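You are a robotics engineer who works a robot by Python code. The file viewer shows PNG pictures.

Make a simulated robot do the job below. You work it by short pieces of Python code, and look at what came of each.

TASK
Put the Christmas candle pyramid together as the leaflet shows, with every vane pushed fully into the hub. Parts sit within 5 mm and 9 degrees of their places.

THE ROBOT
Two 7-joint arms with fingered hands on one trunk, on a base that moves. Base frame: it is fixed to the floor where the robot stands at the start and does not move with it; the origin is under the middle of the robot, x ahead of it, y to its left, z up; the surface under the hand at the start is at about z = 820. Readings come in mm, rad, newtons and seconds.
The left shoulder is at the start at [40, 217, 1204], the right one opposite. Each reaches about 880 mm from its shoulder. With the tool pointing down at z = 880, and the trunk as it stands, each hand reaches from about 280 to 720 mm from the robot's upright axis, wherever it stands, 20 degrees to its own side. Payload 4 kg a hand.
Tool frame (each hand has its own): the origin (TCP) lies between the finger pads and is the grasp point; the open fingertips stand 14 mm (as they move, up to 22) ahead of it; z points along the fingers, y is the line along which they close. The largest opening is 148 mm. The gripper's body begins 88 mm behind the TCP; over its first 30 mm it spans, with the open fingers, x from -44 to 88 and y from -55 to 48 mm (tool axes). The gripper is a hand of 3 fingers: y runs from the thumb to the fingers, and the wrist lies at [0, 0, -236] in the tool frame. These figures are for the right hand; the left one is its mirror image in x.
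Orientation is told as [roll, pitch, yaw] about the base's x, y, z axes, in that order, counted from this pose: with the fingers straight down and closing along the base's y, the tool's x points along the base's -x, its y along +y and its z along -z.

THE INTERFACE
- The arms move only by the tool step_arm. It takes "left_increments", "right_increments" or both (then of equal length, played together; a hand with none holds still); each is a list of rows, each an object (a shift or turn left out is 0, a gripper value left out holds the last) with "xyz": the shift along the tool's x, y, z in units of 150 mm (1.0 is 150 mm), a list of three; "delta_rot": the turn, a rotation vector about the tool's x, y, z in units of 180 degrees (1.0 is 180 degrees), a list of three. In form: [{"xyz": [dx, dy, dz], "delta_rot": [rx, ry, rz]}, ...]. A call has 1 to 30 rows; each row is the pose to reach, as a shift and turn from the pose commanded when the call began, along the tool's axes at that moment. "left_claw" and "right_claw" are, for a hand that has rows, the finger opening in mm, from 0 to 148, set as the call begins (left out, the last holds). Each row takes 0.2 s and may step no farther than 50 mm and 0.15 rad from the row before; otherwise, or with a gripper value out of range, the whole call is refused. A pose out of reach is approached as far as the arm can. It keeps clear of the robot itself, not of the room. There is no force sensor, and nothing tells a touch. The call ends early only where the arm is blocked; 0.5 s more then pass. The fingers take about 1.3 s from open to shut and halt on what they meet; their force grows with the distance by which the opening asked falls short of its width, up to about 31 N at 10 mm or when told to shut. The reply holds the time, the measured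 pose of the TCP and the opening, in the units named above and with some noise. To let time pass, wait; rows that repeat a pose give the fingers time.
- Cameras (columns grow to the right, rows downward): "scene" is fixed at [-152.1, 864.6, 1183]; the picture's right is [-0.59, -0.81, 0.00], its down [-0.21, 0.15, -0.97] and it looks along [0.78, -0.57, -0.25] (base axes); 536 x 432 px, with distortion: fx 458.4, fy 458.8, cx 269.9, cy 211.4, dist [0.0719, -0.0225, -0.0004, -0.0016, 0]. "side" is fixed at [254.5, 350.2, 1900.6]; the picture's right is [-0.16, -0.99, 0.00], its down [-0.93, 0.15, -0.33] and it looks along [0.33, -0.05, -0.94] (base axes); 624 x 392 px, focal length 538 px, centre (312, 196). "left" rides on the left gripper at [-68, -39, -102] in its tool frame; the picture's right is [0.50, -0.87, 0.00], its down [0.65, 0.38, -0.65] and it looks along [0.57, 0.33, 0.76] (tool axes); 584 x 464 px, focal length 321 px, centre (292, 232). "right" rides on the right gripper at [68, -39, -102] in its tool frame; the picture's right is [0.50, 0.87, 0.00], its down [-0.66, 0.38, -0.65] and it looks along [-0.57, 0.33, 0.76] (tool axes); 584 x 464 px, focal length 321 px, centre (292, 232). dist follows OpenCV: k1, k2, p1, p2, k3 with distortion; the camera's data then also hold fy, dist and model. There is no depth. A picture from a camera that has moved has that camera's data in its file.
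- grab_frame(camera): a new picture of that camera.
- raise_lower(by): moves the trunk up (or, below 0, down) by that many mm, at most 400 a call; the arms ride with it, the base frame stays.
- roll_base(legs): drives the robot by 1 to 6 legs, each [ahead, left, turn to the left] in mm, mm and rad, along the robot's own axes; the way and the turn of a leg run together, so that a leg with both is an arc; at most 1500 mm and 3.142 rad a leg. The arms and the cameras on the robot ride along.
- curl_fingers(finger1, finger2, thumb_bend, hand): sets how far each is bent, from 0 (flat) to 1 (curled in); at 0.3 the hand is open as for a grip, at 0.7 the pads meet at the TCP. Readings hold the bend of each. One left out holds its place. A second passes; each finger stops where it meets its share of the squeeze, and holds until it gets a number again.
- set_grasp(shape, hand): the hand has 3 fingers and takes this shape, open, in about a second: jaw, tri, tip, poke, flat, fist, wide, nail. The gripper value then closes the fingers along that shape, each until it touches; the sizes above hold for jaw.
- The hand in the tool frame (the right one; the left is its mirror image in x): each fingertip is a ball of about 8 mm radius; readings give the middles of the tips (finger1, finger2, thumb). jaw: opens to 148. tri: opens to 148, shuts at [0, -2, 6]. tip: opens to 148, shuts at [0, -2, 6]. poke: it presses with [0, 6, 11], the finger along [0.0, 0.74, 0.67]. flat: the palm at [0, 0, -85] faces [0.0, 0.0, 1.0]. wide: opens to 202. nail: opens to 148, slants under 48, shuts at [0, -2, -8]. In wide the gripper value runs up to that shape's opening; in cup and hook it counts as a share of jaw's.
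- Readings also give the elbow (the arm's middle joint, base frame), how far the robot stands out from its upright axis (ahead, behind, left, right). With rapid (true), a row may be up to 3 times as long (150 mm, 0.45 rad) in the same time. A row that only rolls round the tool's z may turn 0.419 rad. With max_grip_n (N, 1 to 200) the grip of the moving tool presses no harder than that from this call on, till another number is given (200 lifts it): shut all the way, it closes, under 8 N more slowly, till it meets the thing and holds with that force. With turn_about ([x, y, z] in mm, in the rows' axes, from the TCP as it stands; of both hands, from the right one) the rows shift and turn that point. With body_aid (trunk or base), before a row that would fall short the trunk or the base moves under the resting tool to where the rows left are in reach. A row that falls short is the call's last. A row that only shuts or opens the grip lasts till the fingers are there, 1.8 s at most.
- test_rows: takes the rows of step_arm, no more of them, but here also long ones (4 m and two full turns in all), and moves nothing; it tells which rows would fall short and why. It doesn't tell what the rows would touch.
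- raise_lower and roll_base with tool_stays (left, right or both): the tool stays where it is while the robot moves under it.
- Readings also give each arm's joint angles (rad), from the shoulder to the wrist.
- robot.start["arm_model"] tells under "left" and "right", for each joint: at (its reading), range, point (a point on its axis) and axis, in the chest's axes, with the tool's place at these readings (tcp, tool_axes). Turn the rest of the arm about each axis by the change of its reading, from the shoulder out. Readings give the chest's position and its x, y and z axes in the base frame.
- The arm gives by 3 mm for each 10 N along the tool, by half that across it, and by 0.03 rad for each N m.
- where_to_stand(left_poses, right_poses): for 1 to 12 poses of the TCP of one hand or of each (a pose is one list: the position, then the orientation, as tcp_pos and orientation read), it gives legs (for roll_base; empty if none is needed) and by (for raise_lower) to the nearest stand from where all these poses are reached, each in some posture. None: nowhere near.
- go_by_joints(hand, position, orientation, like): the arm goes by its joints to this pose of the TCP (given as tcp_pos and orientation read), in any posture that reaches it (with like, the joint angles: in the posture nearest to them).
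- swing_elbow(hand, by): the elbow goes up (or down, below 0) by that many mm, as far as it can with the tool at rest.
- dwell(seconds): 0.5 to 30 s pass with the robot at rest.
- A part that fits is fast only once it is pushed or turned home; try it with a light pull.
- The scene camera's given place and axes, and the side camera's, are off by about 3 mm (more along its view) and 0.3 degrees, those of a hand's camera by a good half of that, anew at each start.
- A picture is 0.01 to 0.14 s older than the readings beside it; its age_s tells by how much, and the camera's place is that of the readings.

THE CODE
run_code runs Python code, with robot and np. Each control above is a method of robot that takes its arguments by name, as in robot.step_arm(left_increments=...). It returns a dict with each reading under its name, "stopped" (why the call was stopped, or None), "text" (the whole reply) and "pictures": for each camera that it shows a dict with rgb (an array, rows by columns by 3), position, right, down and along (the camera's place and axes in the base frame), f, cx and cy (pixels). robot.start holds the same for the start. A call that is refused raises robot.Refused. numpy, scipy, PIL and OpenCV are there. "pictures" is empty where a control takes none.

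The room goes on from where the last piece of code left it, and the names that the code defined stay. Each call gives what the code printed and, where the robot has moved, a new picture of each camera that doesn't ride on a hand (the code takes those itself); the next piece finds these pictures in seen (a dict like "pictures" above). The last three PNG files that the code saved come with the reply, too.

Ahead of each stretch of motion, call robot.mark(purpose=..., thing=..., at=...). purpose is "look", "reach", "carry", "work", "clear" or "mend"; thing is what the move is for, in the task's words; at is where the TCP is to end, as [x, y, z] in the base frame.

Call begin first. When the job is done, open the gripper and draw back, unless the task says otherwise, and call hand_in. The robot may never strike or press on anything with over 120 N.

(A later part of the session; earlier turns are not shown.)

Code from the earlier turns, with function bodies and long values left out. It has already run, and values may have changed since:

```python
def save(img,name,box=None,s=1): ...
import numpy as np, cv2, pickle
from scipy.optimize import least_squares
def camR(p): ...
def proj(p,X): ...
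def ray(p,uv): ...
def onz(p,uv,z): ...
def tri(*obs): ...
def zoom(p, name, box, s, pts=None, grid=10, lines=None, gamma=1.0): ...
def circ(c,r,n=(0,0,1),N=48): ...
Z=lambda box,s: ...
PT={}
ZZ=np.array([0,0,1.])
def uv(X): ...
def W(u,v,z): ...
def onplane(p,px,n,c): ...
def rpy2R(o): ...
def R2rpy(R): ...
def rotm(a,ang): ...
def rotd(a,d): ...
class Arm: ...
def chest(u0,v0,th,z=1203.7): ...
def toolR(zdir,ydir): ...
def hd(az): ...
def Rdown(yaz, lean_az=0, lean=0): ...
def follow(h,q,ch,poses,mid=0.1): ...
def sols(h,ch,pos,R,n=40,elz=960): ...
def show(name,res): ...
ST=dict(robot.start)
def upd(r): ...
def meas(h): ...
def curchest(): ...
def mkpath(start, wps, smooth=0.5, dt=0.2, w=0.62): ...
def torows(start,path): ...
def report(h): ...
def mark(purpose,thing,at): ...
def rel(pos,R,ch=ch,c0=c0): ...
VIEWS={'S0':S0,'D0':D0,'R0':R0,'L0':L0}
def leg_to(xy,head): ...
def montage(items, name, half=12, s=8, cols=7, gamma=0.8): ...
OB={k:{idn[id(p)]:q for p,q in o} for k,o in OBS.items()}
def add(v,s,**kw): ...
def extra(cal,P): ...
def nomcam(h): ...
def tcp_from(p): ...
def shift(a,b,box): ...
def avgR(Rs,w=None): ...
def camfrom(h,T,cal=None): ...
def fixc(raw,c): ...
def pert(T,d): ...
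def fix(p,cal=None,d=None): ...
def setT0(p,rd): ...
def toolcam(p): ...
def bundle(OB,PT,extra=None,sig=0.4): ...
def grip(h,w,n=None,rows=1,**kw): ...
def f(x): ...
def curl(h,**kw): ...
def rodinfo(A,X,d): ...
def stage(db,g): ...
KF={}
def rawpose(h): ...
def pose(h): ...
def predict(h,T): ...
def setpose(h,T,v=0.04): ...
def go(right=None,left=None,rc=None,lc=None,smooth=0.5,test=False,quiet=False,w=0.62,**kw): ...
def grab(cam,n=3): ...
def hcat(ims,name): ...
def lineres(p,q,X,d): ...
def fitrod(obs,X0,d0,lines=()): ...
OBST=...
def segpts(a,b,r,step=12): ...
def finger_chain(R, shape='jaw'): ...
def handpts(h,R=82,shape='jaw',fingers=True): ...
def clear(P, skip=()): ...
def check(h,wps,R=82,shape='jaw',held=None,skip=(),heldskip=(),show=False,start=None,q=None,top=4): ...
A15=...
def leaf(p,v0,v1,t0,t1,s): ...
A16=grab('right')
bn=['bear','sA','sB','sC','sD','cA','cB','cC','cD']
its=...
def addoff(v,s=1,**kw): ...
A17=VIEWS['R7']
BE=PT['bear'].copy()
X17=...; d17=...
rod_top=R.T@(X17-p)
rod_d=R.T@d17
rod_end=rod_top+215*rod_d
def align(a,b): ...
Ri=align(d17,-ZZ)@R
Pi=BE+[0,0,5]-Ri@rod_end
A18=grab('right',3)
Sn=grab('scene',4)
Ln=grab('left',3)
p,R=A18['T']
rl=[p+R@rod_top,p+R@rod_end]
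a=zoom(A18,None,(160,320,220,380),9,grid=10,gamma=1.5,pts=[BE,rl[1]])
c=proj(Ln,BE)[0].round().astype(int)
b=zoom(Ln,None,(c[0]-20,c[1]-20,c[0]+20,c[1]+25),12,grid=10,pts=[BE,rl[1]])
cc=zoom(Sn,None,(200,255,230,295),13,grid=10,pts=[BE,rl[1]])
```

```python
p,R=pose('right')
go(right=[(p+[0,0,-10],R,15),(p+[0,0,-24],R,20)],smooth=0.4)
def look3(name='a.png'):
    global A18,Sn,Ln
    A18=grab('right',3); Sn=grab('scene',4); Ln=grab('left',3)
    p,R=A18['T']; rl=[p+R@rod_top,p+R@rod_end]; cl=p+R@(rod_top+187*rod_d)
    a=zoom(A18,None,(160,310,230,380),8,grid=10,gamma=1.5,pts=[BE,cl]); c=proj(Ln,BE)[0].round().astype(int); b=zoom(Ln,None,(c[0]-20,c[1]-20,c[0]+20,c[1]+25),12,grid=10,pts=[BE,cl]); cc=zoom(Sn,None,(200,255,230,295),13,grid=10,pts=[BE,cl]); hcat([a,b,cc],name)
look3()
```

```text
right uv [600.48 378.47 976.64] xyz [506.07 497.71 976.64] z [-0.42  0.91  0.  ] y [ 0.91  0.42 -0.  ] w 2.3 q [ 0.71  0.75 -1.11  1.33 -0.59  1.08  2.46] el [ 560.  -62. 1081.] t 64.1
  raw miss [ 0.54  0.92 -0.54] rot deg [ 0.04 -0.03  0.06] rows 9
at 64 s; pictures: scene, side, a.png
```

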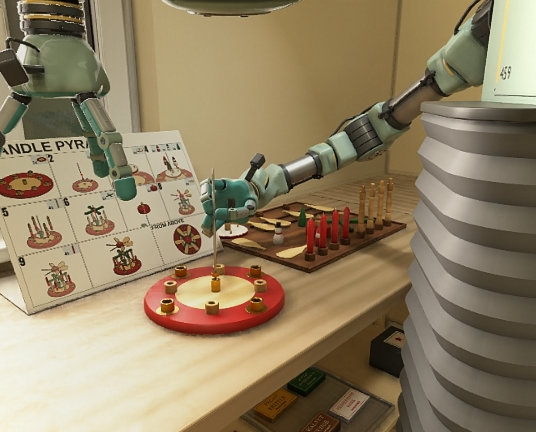

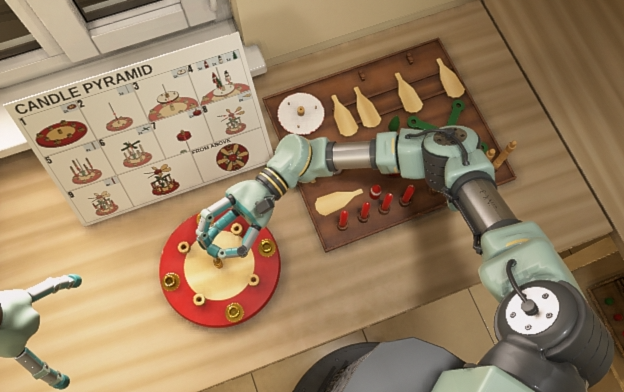

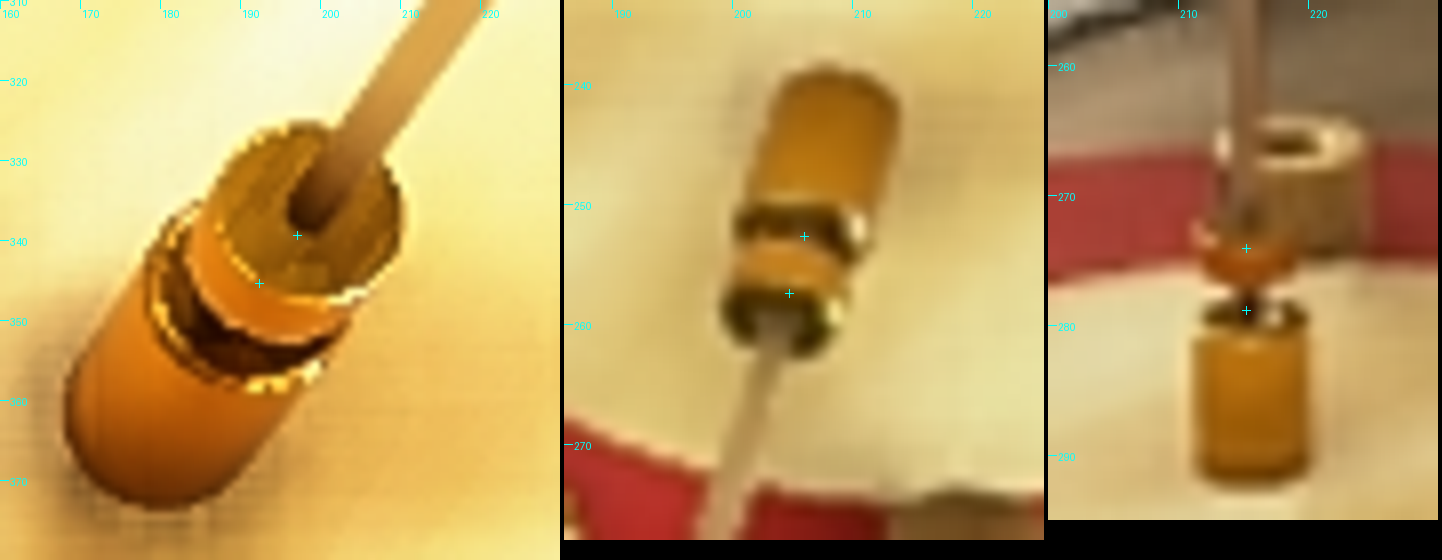

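```python
p,R=pose('right'); Aprev=A18; Sprev=Sn
go(right=[(p+[0,0,-4],R,15)],smooth=0.3)
look3(); print(shift(Aprev,A18,(186,324,212,346)), shift(Sprev,Sn,(209,270,222,277)))
```

```text
right uv [600.78 378.6  973.1 ] xyz [506.33 497.89 973.1 ] z [-0.42  0.91  0.  ] y [ 0.91  0.42 -0.  ] w 2.3 q [ 0.71  0.74 -1.11  1.31 -0.59  1.08  2.44] el [ 559.  -59. 1079.] t 65.2
  raw miss [0.71 0.3  1.12] rot deg [ 0.12  0.02 -0.01] rows 3
(array([0.14, 0.63], dtype=float32), 0.9818417483996589) (array([ 0.47, -0.11], dtype=float32), 0.8625644489079854)
at 65 s; pictures: scene, side, a.png
```

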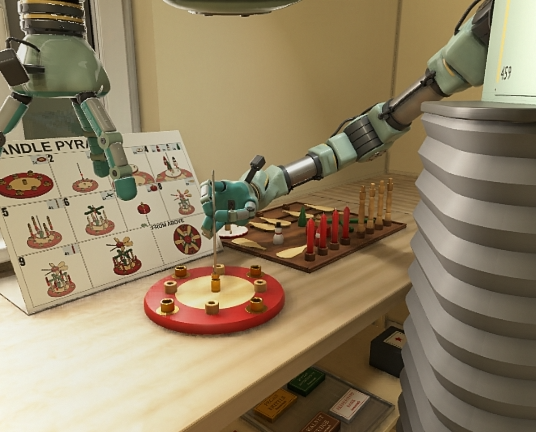

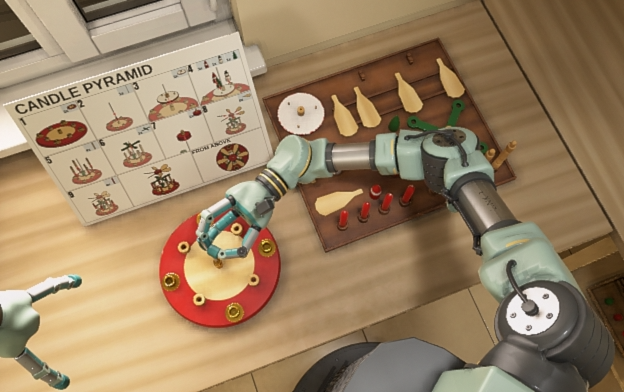

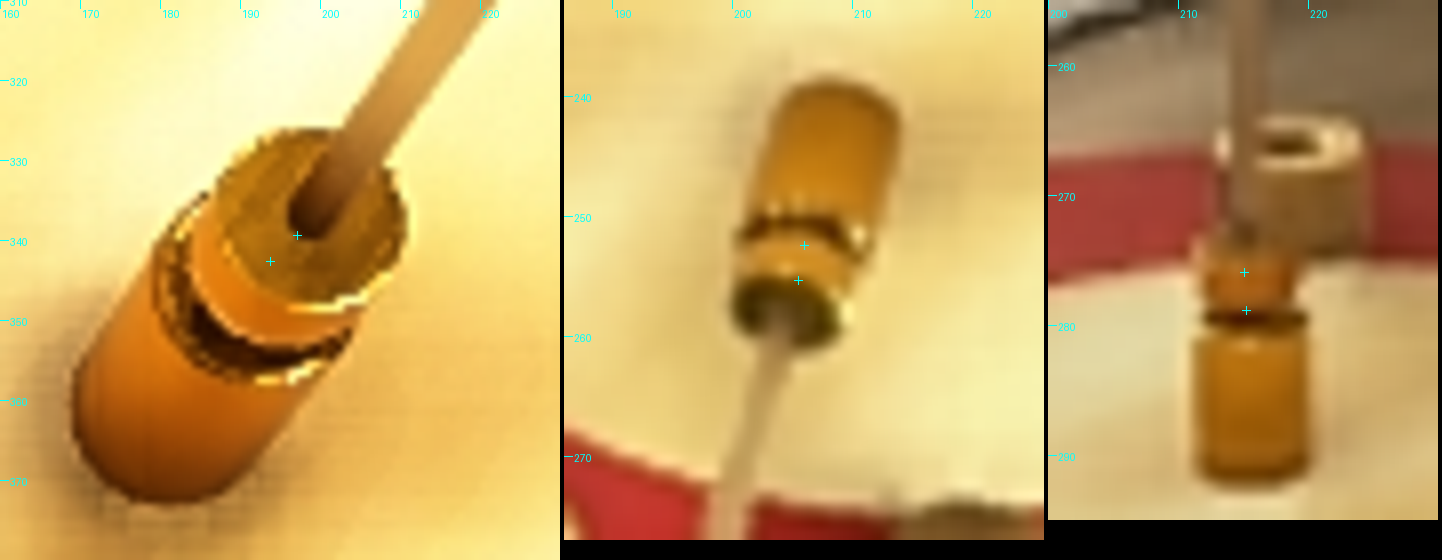

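```python
from scipy.ndimage import map_coordinates, gaussian_filter
def edgefit(model,x0,views,rng_=2.5,iters=3,prior=None,minmag=6,verbose=True,chan=None):
    # model(x)->list of (N,3) curves; views: list of cams; snaps sample points to the strongest colour edge
    x=np.array(x0,float); ims=[gaussian_filter(p['rgb'].astype(np.float32),(0.6,0.6,0)) for p in views]
    for it in range(iters):
        data=[]; rr=rng_ if it==0 else min(rng_,1.5); ts=np.arange(-rr-0.5,rr+0.51,0.25)
        for vi,(p,im) in enumerate(zip(views,ims)):
            for ci,C in enumerate(model(x,p)):
                q=proj(p,C); t=np.gradient(q,axis=0); t/=np.linalg.norm(t,axis=1)[:,None]+1e-9; n=np.c_[-t[:,1],t[:,0]]
                S=q[:,None]+ts[None,:,None]*n[:,None]
                prof=np.stack([map_coordinates(im[...,c],[S[...,1]-.5,S[...,0]-.5],order=1,mode='nearest') for c in (chan or range(3))],-1)
                g=np.linalg.norm(prof[:,4:]-prof[:,:-4],axis=-1); k=g.argmax(1); ok=(k>0)&(k<g.shape[1]-1)&(g.max(1)>minmag)&(q[:,0]>3)&(q[:,1]>3)&(q[:,0]<im.shape[1]-3)&(q[:,1]<im.shape[0]-3)
                i=np.where(ok)[0]; kk=k[i]; a,b,c=g[i,kk-1],g[i,kk],g[i,kk+1]; off=ts[2:-2][kk]+0.25*0.5*(a-c)/(a-2*b+c-1e-9)
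                data.append((vi,ci,i,q[i]+off[:,None]*n[i],n[i]))
        def f(x):
            M=[model(x,p) for p in views]; r=[((proj(views[vi],M[vi][ci][i])-e)*n).sum(1)/0.3 for vi,ci,i,e,n in data if len(i)]
            if prior is not None: r.append(np.atleast_1d(prior(x)))
            return np.concatenate(r)
        s=least_squares(f,x,loss='cauchy',f_scale=1.0,x_scale='jac'); x=s.x
    if verbose: print('edgefit',x,'n',len(s.fun),'median px',(np.median(np.abs(s.fun))*0.3).round(2))
    return x
for v in VIEWS: VIEWS[v]=fix(VIEWS[v])
vs=[VIEWS[k] for k in('R1','R2','D0','S0','L4')]
t0=uv(PT['tt'])
x=[t0[0],t0[1],832,52]
ims=[]
for p,hw,s in zip(vs,(50,50,30,25,25),(5,5,8,10,10)):
    c=proj(p,W(t0[0],t0[1],835))[0].round().astype(int)
    ims.append(zoom(p,None,(c[0]-hw,c[1]-hw,c[0]+hw,c[1]+hw),s,grid=10,gamma=1.3,lines=[circ(W(x[0],x[1],x[2]),x[3]),circ(PT['tt'],7)]))
hcat(ims[:3],'a.png'); hcat(ims[3:],'b.png')
```

```text
at 65 s; pictures: a.png, b.png
```

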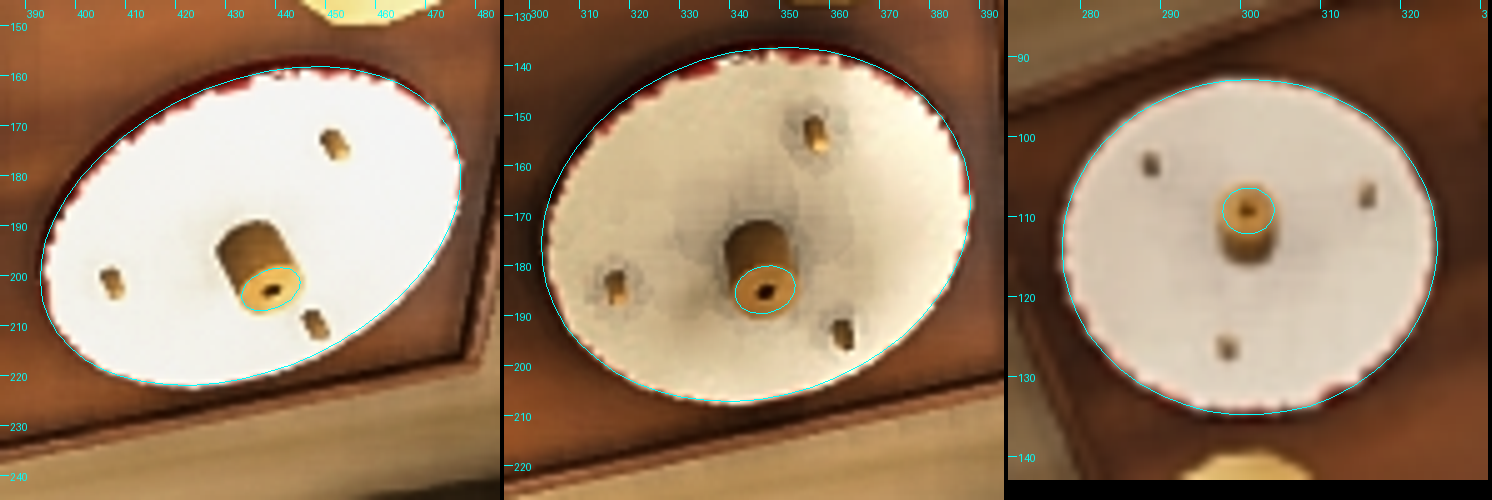

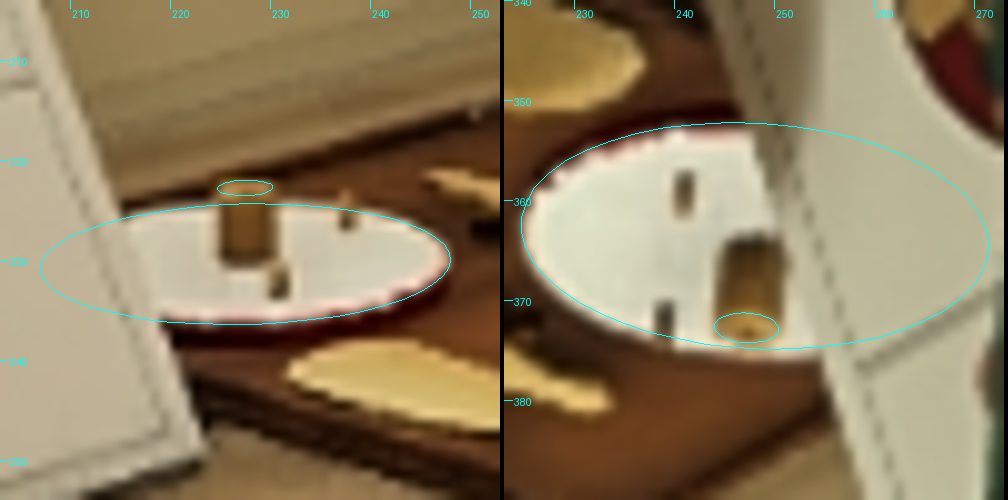

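```python
pegs_obs={'a':[(VIEWS['R1'],(451.3,175)),(VIEWS['R2'],(357.5,155.5)),(VIEWS['D0'],(298.5,125.5))],'b':[(VIEWS['R1'],(407,202.8)),(VIEWS['R2'],(317.3,186.5)),(VIEWS['D0'],(316,106.5))],'c':[(VIEWS['R1'],(447.7,211)),(VIEWS['R2'],(363,195.5)),(VIEWS['D0'],(288.7,102.5))]}
for k,o in pegs_obs.items():
    X,e=tri(*o); d=uv(X-PT['tt']); print(k,uv(X),np.hypot(d[0],d[1]).round(1),np.degrees(np.arctan2(d[1],d[0])).round(),e)
p,R=pose('right')
mark('clear','shaft',p-R[:,2]*70)
grip('right',28)
go(right=[(p-R[:,2]*20,R,50),(p-R[:,2]*75+[0,0,25],R,130)],smooth=0.4)
Sn=grab('scene',6); Ln=grab('left',4); Dn=grab('side',6); A19=grab('right',3)
ln=[[BE,BE+[0,0,195]]]
a=zoom(Sn,None,(190,150,240,300),6,grid=10,lines=ln); b=zoom(Ln,None,(130,230,250,464),3.9,grid=20,lines=ln); c=zoom(Dn,None,(185,225,245,285),8,grid=10,pts=ln[0]); hcat([a,b,c],'a.png')
zoom(A19,'b.png',(0,0,584,464),2,grid=40,pts=ln[0])
```

```text
a [830.33 119.29 837.  ] 32.6 148.0 [ 0.05  0.37 -0.21 -0.31 -0.29  0.1 ]
b [859.89  66.15 838.18] 35.7 -87.0 [ 0.04  0.39 -0.1  -0.48 -0.14 -0.19]
c [891.07 119.17 837.23] 37.5 28.0 [-0.    0.35 -0.09 -0.29 -0.16  0.09]
right width 27.7 tips [[19.2, 11.1, -7.7], [-18.7, 11.0, -7.8], [0.5, -23.2, -8.5]] bend [0.67, 0.67, 0.55] t 66.3
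right uv [632.31 309.36 998.6 ] xyz [551.9  436.96 998.6 ] z [-0.42  0.91  0.  ] y [ 0.91  0.42 -0.  ] w 27.8 q [ 0.71  0.9  -1.1   1.33 -0.58  1.24  2.4 ] el [ 563. -106. 1107.] t 68.1
  raw miss [ 0.02 -1.57  0.77] rot deg [0.01 0.04 0.07] rows 7
at 68 s; pictures: scene, side, a.png, b.png
```

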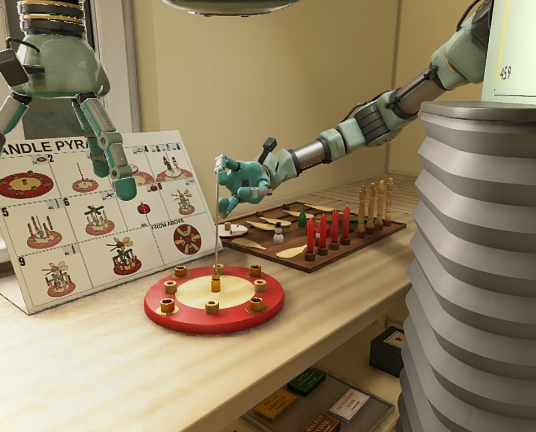

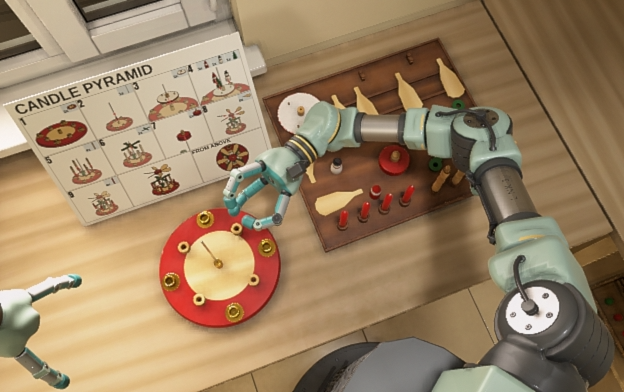

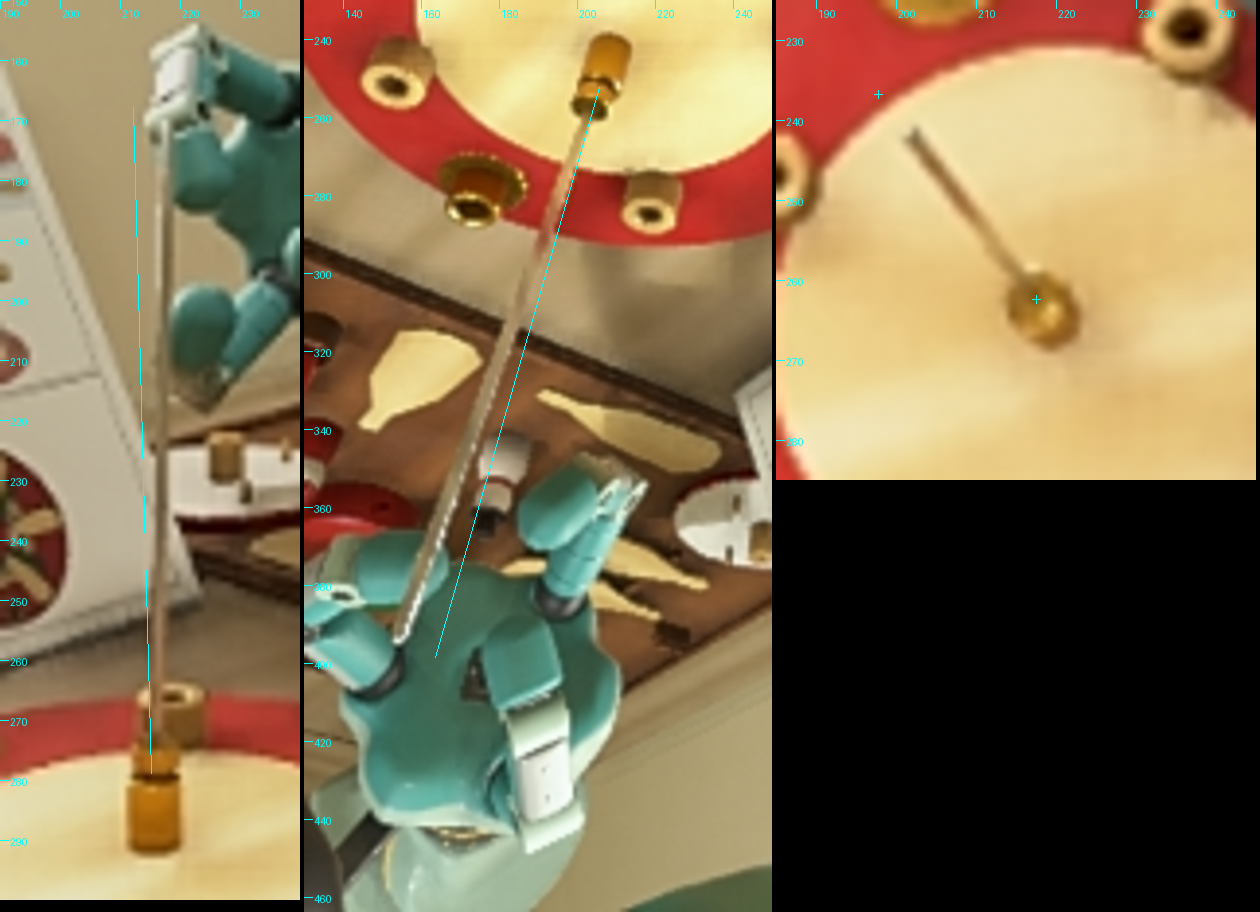

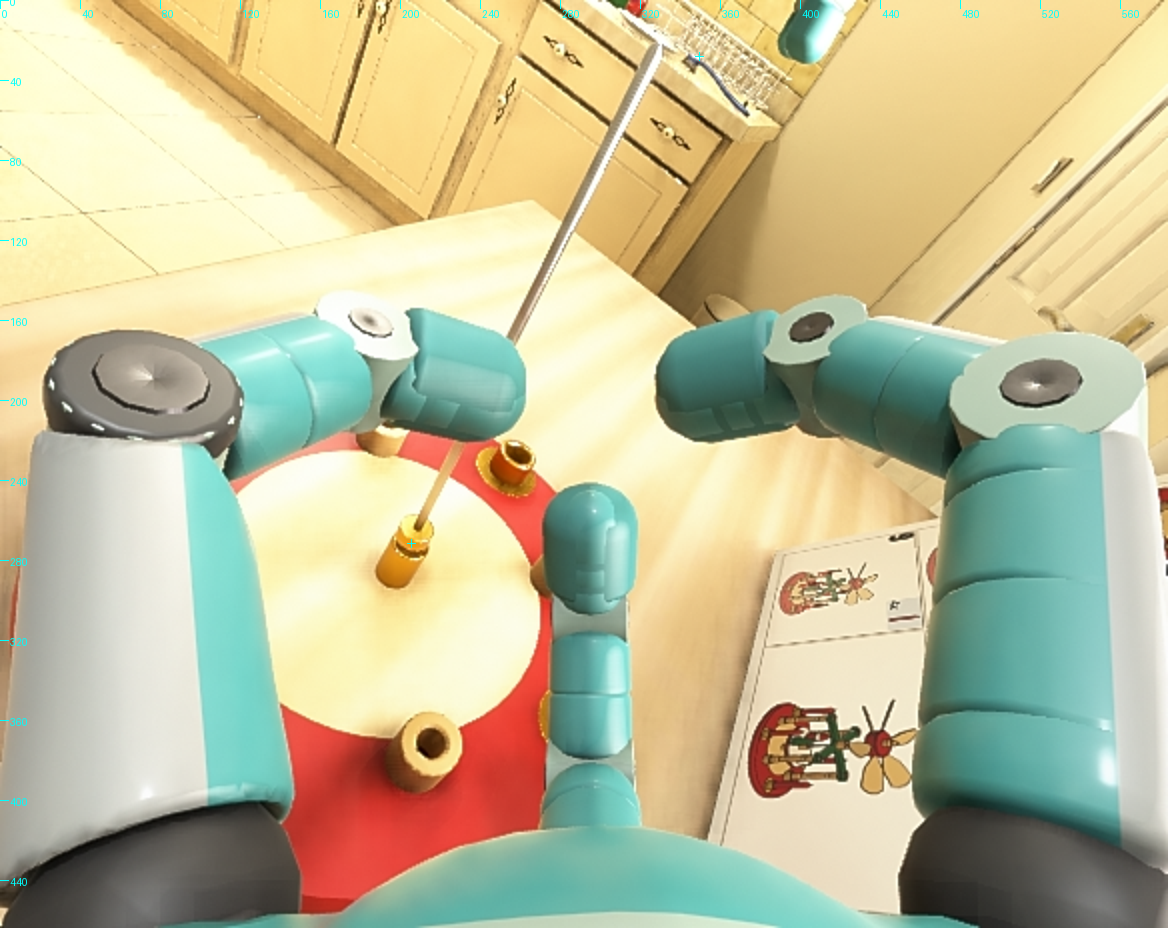

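```python
TOP,e=tri((A19,(330,22)),(Ln,(154.6,395)),(Dn,(202,241)),(Sn,(216.7,169))); print(uv(TOP),e,uv(TOP-BE))
OBST['shaft']=(*uv(TOP)[:2],8,1056)
TT=PT['tt'].copy()
th=30
Rt=Rdown(150,210,th)
pin=(np.array([-15.3,8.9,6.3])+np.array([0,-17.7,5.2]))/2   # middle between finger2 and thumb
Pt=np.r_[TT[:2],832.5+16.3]-Rt@pin
for R_,nm in (((8.5,17.7,17.7),'shut'),((8.5,30,30),'open')):
    H=handpts('right',R_); Hw=H[:,:3]@Rt.T+Pt; rad=np.linalg.norm(Hw[:,:2]-TT[:2],axis=1)
    print(nm,'low',(Hw[:,2]-H[:,3]).min().round(1),'to shaft',(rad-H[:,3]-2)[(Hw[:,2]>856)&(Hw[:,2]<1020)].min().round(1))
for az,Rr,z in((30,8.5,5),(150,17.7,6.3),(270,17.7,5.2)):
    t=Pt+Rt@np.array([Rr*np.cos(np.radians(az)),Rr*np.sin(np.radians(az)),z]); print(az,uv(t-TT)[:2],np.linalg.norm((t-TT)[:2]).round(1),t[2].round(1))
p,R=pose('right')
wps=[(W(700,230,1010),rotd(hd(40),55)@Rdown(60)),(W(770,130,975),Rdown(120,225,30)),(Pt+[0,0,45]+hd(210)*8,Rt,150),(Pt,Rt,50)]
check('right',wps,(10,28,28),skip=('tt','table'),show=True); go(right=wps,test=True)
```

```text
[ 590.15  372.19 1052.69] [ 0.36 -0.03 -0.14 -0.09 -0.19  0.11  0.8   0.74] [ -8.44  -3.73 192.61]
shut low 830.8 to shaft 13.6
open low 830.8 to shaft 13.6
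30 [-13.31  -7.7 ] 15.4 840.8
150 [-7.4  13.41] 15.3 848.3
270 [  7.45 -13.41] 15.3 849.3
0 [ 0.74  0.89 -1.13  1.3  -0.59  1.25  2.39] 0.0 [ 570. -104. 1110.]
4 [ 1.04  0.95 -1.33  1.19 -0.92  1.49  2.29] 0.0 [ 601.  -97. 1171.]
8 [ 1.27  0.98 -1.47  1.19 -1.27  1.6   2.13] 0.0 [ 615.  -95. 1219.]
12 [ 1.34  1.06 -1.51  1.41 -1.54  1.45  2.06] 0.0 [ 609. -122. 1241.]
16 [ 1.36  1.17 -1.54  1.66 -1.85  1.26  2.07] 0.0 [ 593. -157. 1250.]
20 [ 1.28  1.27 -1.55  1.86 -2.25  1.05  2.09] 0.0 [ 572. -192. 1247.]
24 [ 1.19  1.2  -1.61  1.63 -2.32  0.88  1.67] 0.0 [ 580. -173. 1225.]
28 [ 1.1   1.13 -1.6   1.47 -2.32  0.77  1.57] 0.0 [ 586. -153. 1201.]
31 [ 1.06  1.1  -1.58  1.42 -2.32  0.73  1.57] 0.0 [ 586. -146. 1190.]
clear: [(('hand', 'leaflet'), 49, 24), (('hand', 'shaft'), 51, 0), (('hand', 'snow'), 54, 31), (('hand', 'tree'), 64, 31)] q [ 1.06  1.1  -1.58  1.42 -2.32  0.73  1.57] err 0.0
32 rows: ok
at 68 s; pictures: scene, side
```

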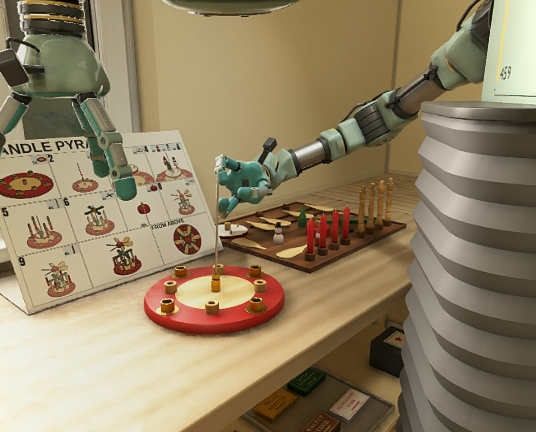

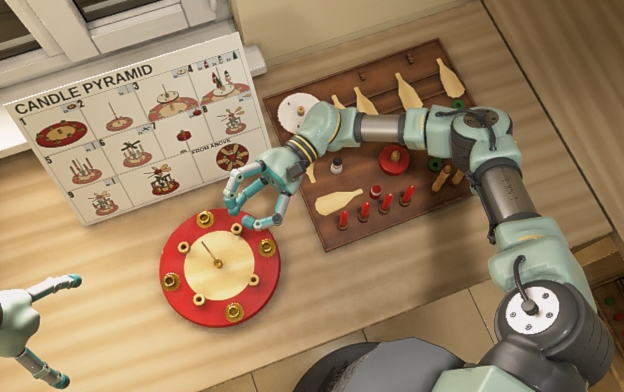

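```python
th=27; Rt=Rdown(150,210,th); Pt=np.r_[TT[:2],832.3+16.3]-Rt@pin
mark('reach','turntable',Pt)
r=upd(robot.set_grasp(shape='jaw',hand='right'))
wps=[(W(700,230,1000),rotd(hd(40),55)@Rdown(60)),(W(780,130,960),Rdown(120,225,28)),(Pt+[0,0,40]+hd(210)*8,Rt,150)]
check('right',wps,(40,40,40),skip=('tt','table'))
go(right=wps,rc=40,w=0.7)
A20=grab('right'); VIEWS['R8']=A20
zoom(A20,'a.png',(0,0,584,464),2.4,grid=40,gamma=1.2,lines=[circ(np.r_[TT[:2],832.3],52),circ(TT,7.5)])
print(ST['right_fingertips'],ST['right_bend'])
```

```text
clear: [(('hand', 'leaflet'), 34, 22), (('hand', 'snow'), 50, 23), (('hand', 'shaft'), 54, 0), (('arm', 'snow'), 74, 0)] q [ 1.19  1.15 -1.64  1.51 -2.25  0.87  1.48] err 0.0
right uv [842.04  92.1  888.07] xyz [803.09 269.36 888.07] z [ 0.39  0.23 -0.89] y [-0.82  0.52 -0.22] w 39.5 q [ 1.19  1.16 -1.64  1.52 -2.24  0.86  1.47] el [ 585. -162. 1218.] t 74.4
  raw miss [ 0.18 -0.43 -1.65] rot deg [0.05 0.34 0.29] rows 24
[[23.6, 13.9, 6.2], [-24.1, 13.9, 6.1], [-0.6, -28.0, 6.2]] [0.59, 0.59, 0.59]
at 74 s; pictures: scene, side, a.png
```

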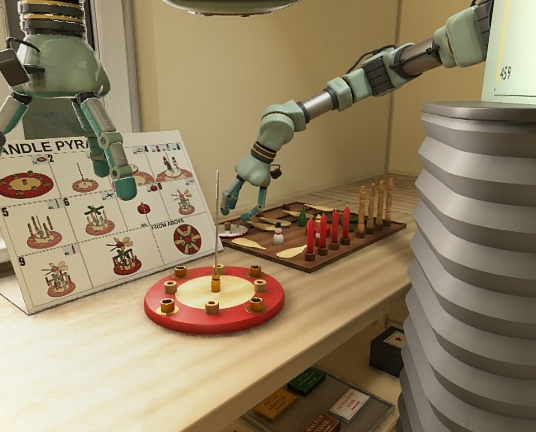

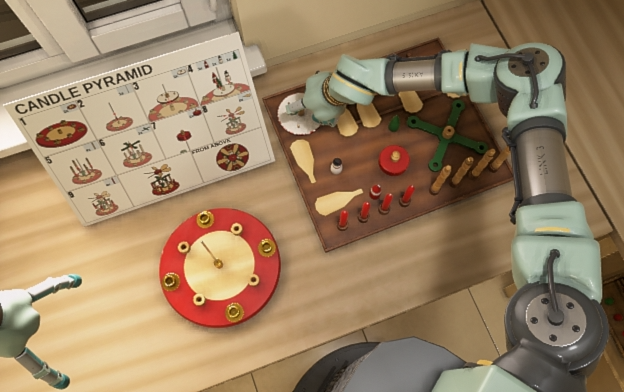

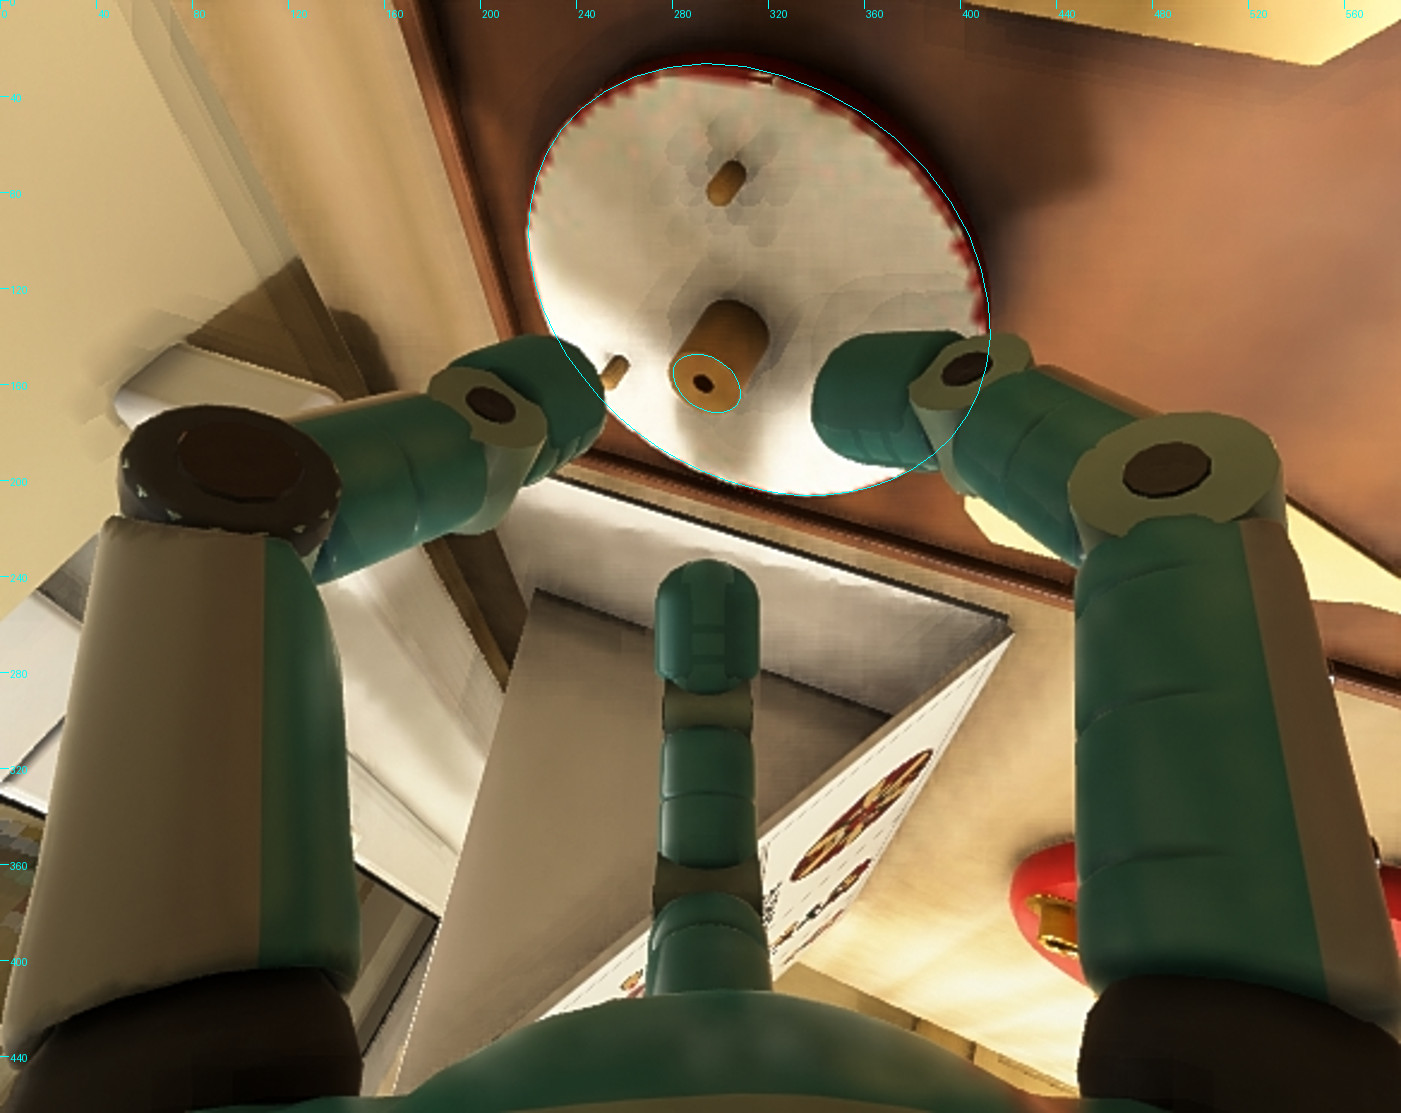

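```python
x=edgefit(lambda x,p:[circ([x[0],x[1],x[2]],x[3],N=60)],[*TT,7.5],[A20],rng_=2,prior=lambda x:[(x[2]-TT[2])/0.05])
TT2=np.array(x[:3]); print(uv(TT2))
curl('right',finger1=0.695)
Pt=np.r_[TT2[:2],832.3+16.3]-Rt@pin
go(right=[(Pt+[0,0,14]+hd(210)*3,Rt,70),(Pt+[0,0,3]+hd(210)*1.5,Rt,35),(Pt,Rt,20)],smooth=0.4,max_grip_n=12)
A21=grab('right'); Sn=grab('scene',4)
a=zoom(A21,None,(190,90,400,280),4.5,grid=20,gamma=0.9,lines=[circ(TT2,7.5)]); b=zoom(Sn,None,(205,195,255,245),10,grid=10); hcat([a,b],'a.png')
p,R=A21['T']; print([uv(p+R@t-TT2) for t in A21['tips']])
```

```text
edgefit [817.06 282.42 851.61   7.92] n 59 median px 0.15
[858.46 101.88 851.61]
right width 30.5 tips [[21.1, 11.7, 6.8], [-24.1, 13.9, 6.1], [-0.6, -28.0, 6.2]] bend [0.61, 0.59, 0.59] t 75.3
right uv [849.13  97.1  850.1 ] xyz [808.96 275.76 850.1 ] z [ 0.39  0.23 -0.89] y [-0.82  0.53 -0.23] w 18.6 q [ 1.11  1.09 -1.62  1.4  -2.24  0.78  1.49] el [ 588. -141. 1196.] t 77.3
  raw miss [-0.45  0.8   0.65] rot deg [-0.18  0.09  0.19] rows 7
[array([-14.9 ,  -7.71, -10.64]), array([-8.29, 23.67, -0.68]), array([ 16.31, -17.59,  -0.44])]
at 77 s; pictures: scene, side, a.png
```

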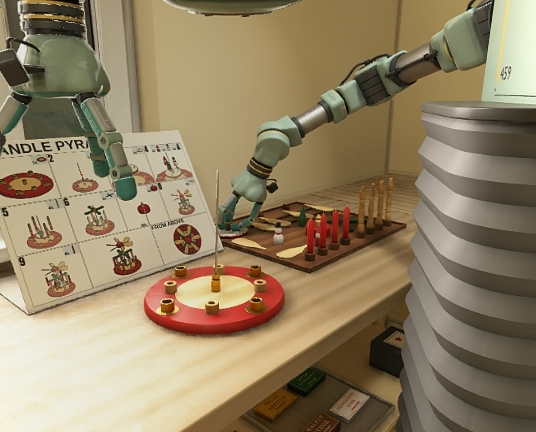

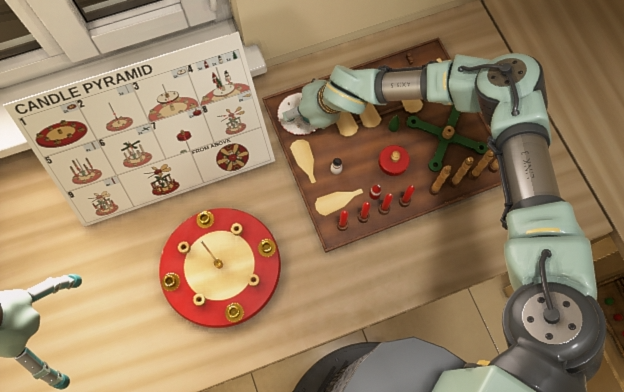

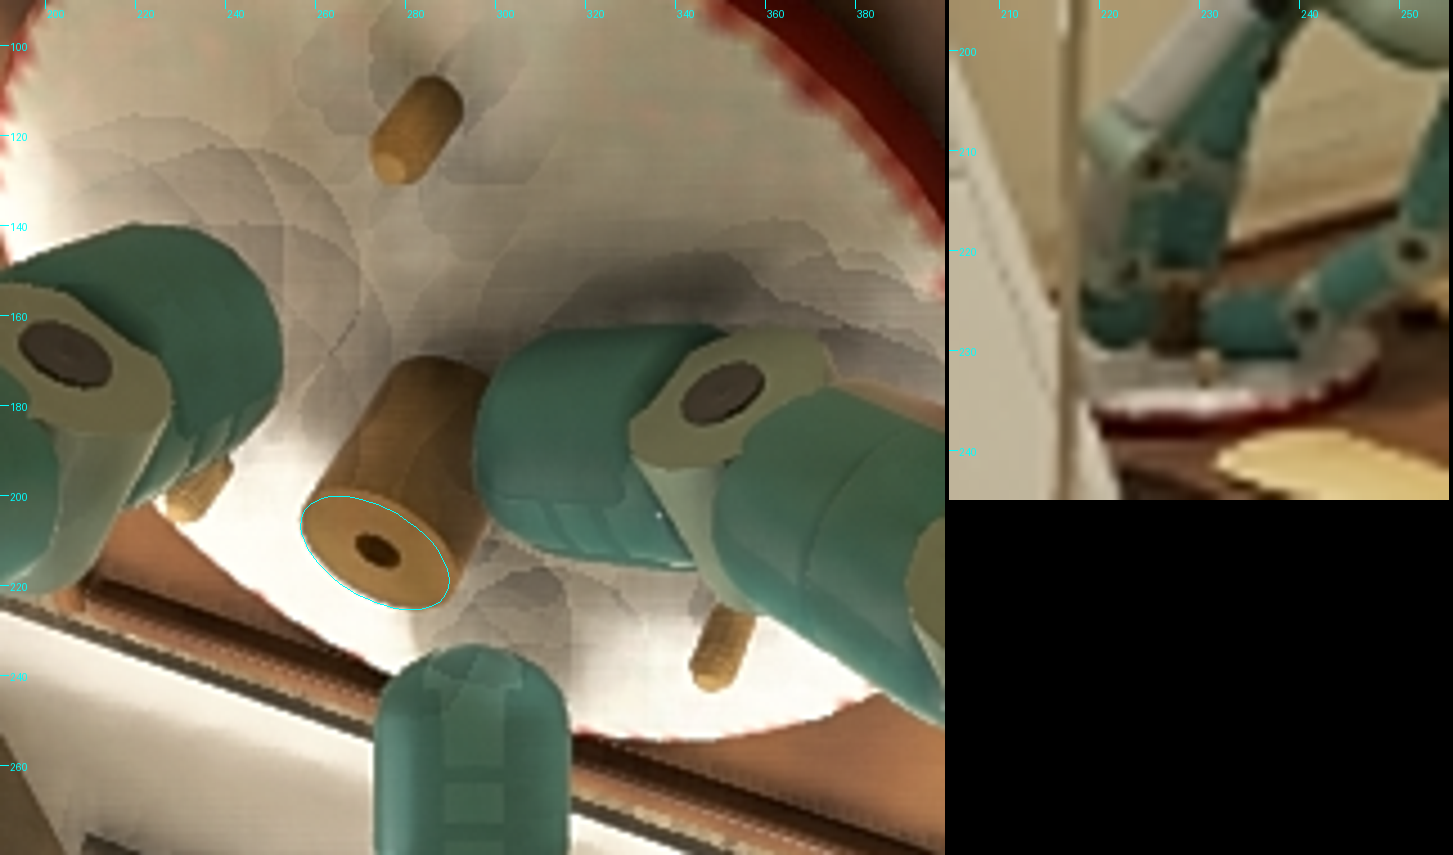

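```python
curl('right',finger2=0.69,thumb_bend=0.69)
A22=grab('right'); p,R=pose('right')
mark('carry','turntable',BE+[0,0,30])
go(right=[(p+[0,0,4],R,15),(p+[0,0,22],R,50)],smooth=0.4); print(ST['right_fingertips'],ST['right_bend'])
A23=grab('right'); Sn=grab('scene',4)
hcat([zoom(x,None,(190,60,420,280),2.6,grid=20,gamma=0.9) for x in(A22,A23)]+[zoom(Sn,None,(205,195,255,245),6,grid=10)],'a.png')
```

```text
right width 4.1 tips [[10.3, 5.0, 6.3], [-14.9, 9.9, 8.7], [0.3, -10.9, 7.5]] bend [0.68, 0.63, 0.7] t 78.7
right uv [849.05  97.62 872.05] xyz [808.77 276.25 872.05] z [ 0.39  0.23 -0.89] y [-0.82  0.52 -0.23] w 2.2 q [ 1.18  1.12 -1.66  1.45 -2.23  0.82  1.49] el [ 588. -148. 1211.] t 80.6
  raw miss [-0.75  0.82 -0.79] rot deg [0.01 0.03 0.03] rows 6
[[8.1, 5.3, 6.5], [-11.2, 6.2, 6.2], [-0.4, -9.5, 6.6]] [0.69, 0.67, 0.69]
at 81 s; pictures: scene, side, a.png
```

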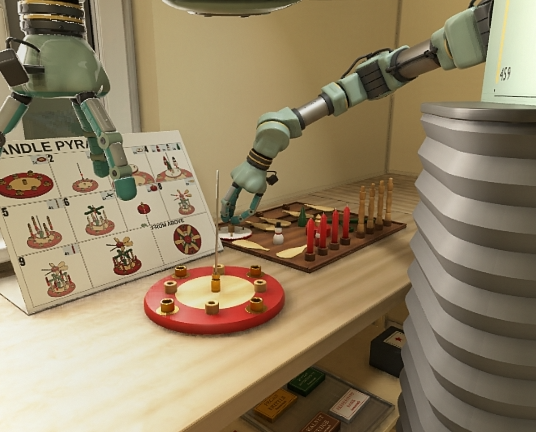

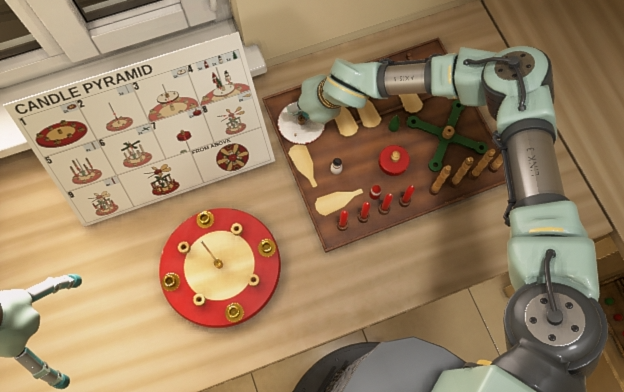

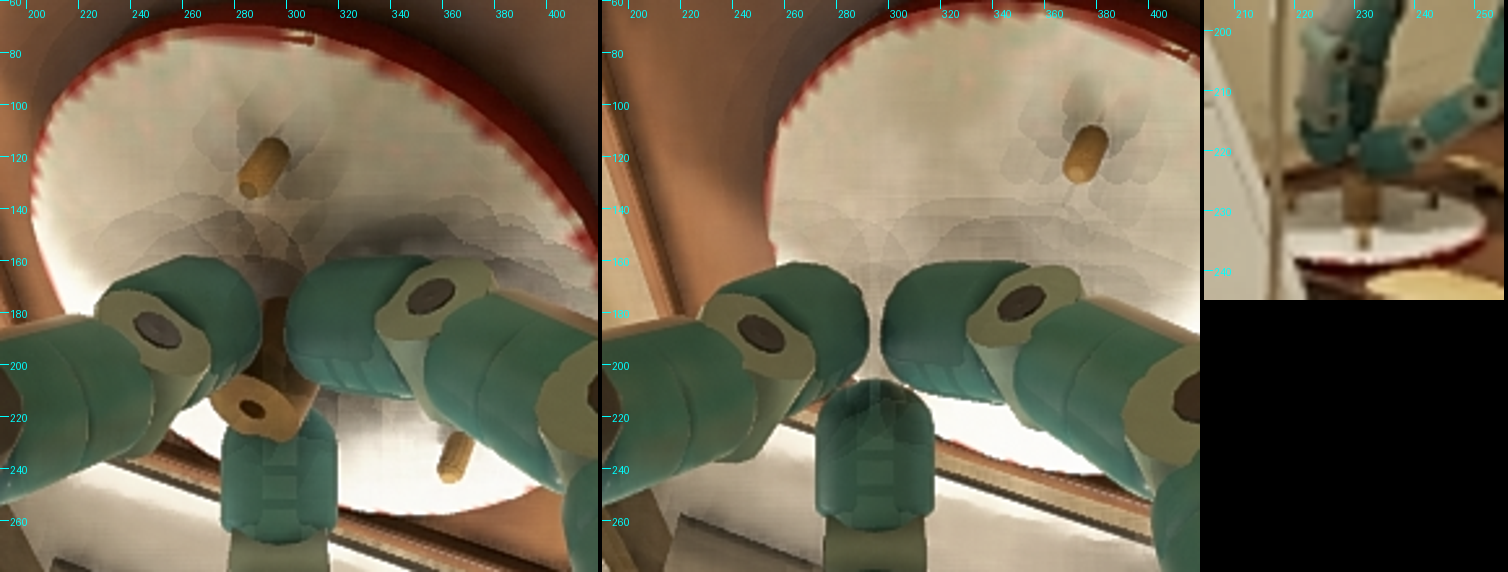

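```python
Dn=grab('side',6); Ln=grab('left',4)
x=edgefit(lambda x,p:[circ([x[0],x[1],832.5],52,N=90)],onz(Dn,(302,122),832.5)[:2],[Dn,A23],rng_=3)
C=np.r_[x,832.5]; print(uv(C))
a=zoom(A23,None,(200,20,500,280),2.5,grid=20,lines=[circ(C,52)]); b=zoom(Dn,None,(270,85,350,200),6,grid=10,lines=[circ(C,52)]); hcat([a,b],'a.png')
d=uv(onz(A23,(378,114),832.5)-C); print(d,np.degrees(np.arctan2(d[1],d[0])))
```

```text
edgefit [795.01 284.67] n 128 median px 0.26
[837.4  108.77 832.5 ]
[ -7.69 -33.23   0.  ] -103.03737195203672
at 81 s; pictures: a.png
```

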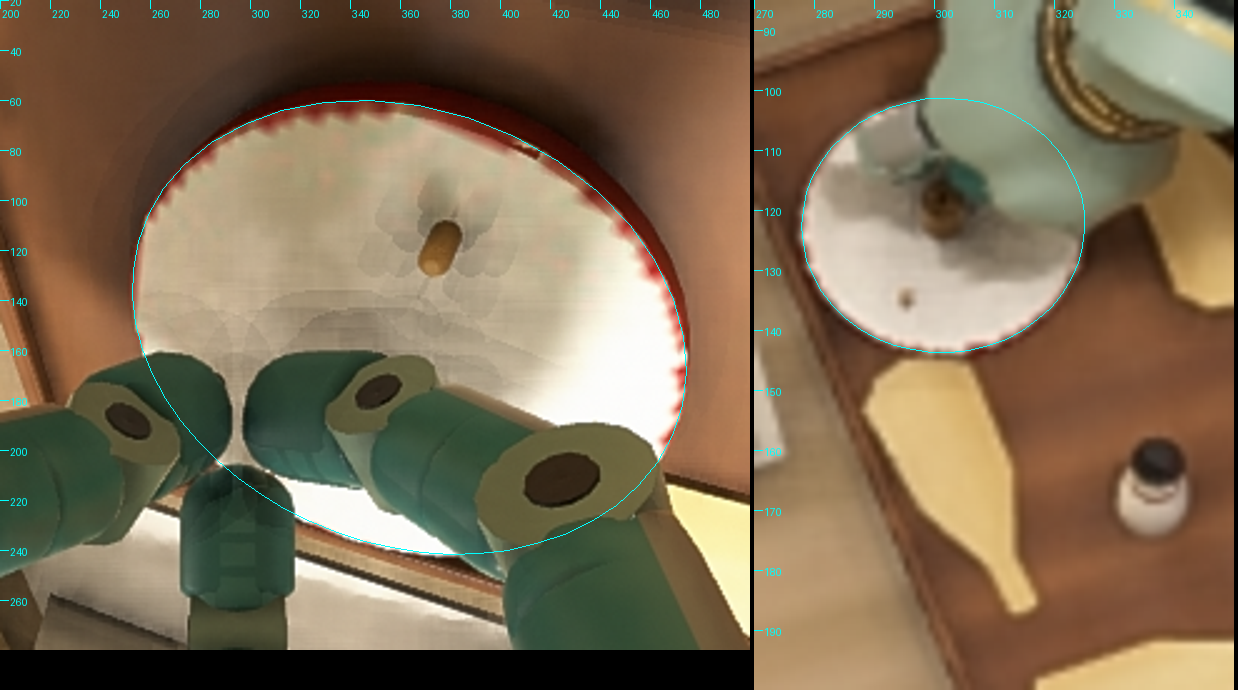

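```python
la=288; Rt=Rdown(la-180,la,27); pin=np.array([0,8.9,6.2])
TT2=np.r_[C[:2],851.6]; Pt=np.r_[C[:2],832.3+16.3]-Rt@pin
OBST['tt']=(*uv(C)[:2],52,853)
p,R=pose('right')
wps=[(p+[0,0,14],R,80),(Pt+[0,0,32]+hd(la)*4,Rt,150)]
check('right',wps+[(Pt,Rt)],(28,28,9),skip=('tt','table'))
ok=go(right=wps+[(Pt,Rt)],test=True)
if ok:
    mark('mend','turntable',Pt)
    go(right=wps,rc=36)
    A24=grab('right')
    zoom(A24,'a.png',(100,0,500,330),3,grid=40,gamma=1.1,lines=[circ(C,52),circ(TT2,7.5)])
```

```text
clear: [(('hand', 'leaflet'), 49, 0), (('hand', 'wall'), 54, 11), (('arm', 'wall'), 64, 11), (('hand', 'tree'), 67, 12)] q [ 1.12  0.75 -1.48  0.36 -1.44  1.53  0.84] err 0.0
13 rows: ok
right uv [841.99  95.49 881.94] xyz [802.32 272.66 881.94] z [-0.14  0.43 -0.89] y [-0.28  0.85  0.45] w 34.7 q [ 1.18  0.88 -1.51  0.63 -1.44  1.48  0.99] el [ 610.  -69. 1190.] t 84.2
  raw miss [ 0.04  0.78 -0.15] rot deg [ 0.12 -0.17  0.01] rows 12
at 84 s; pictures: scene, side, a.png
```

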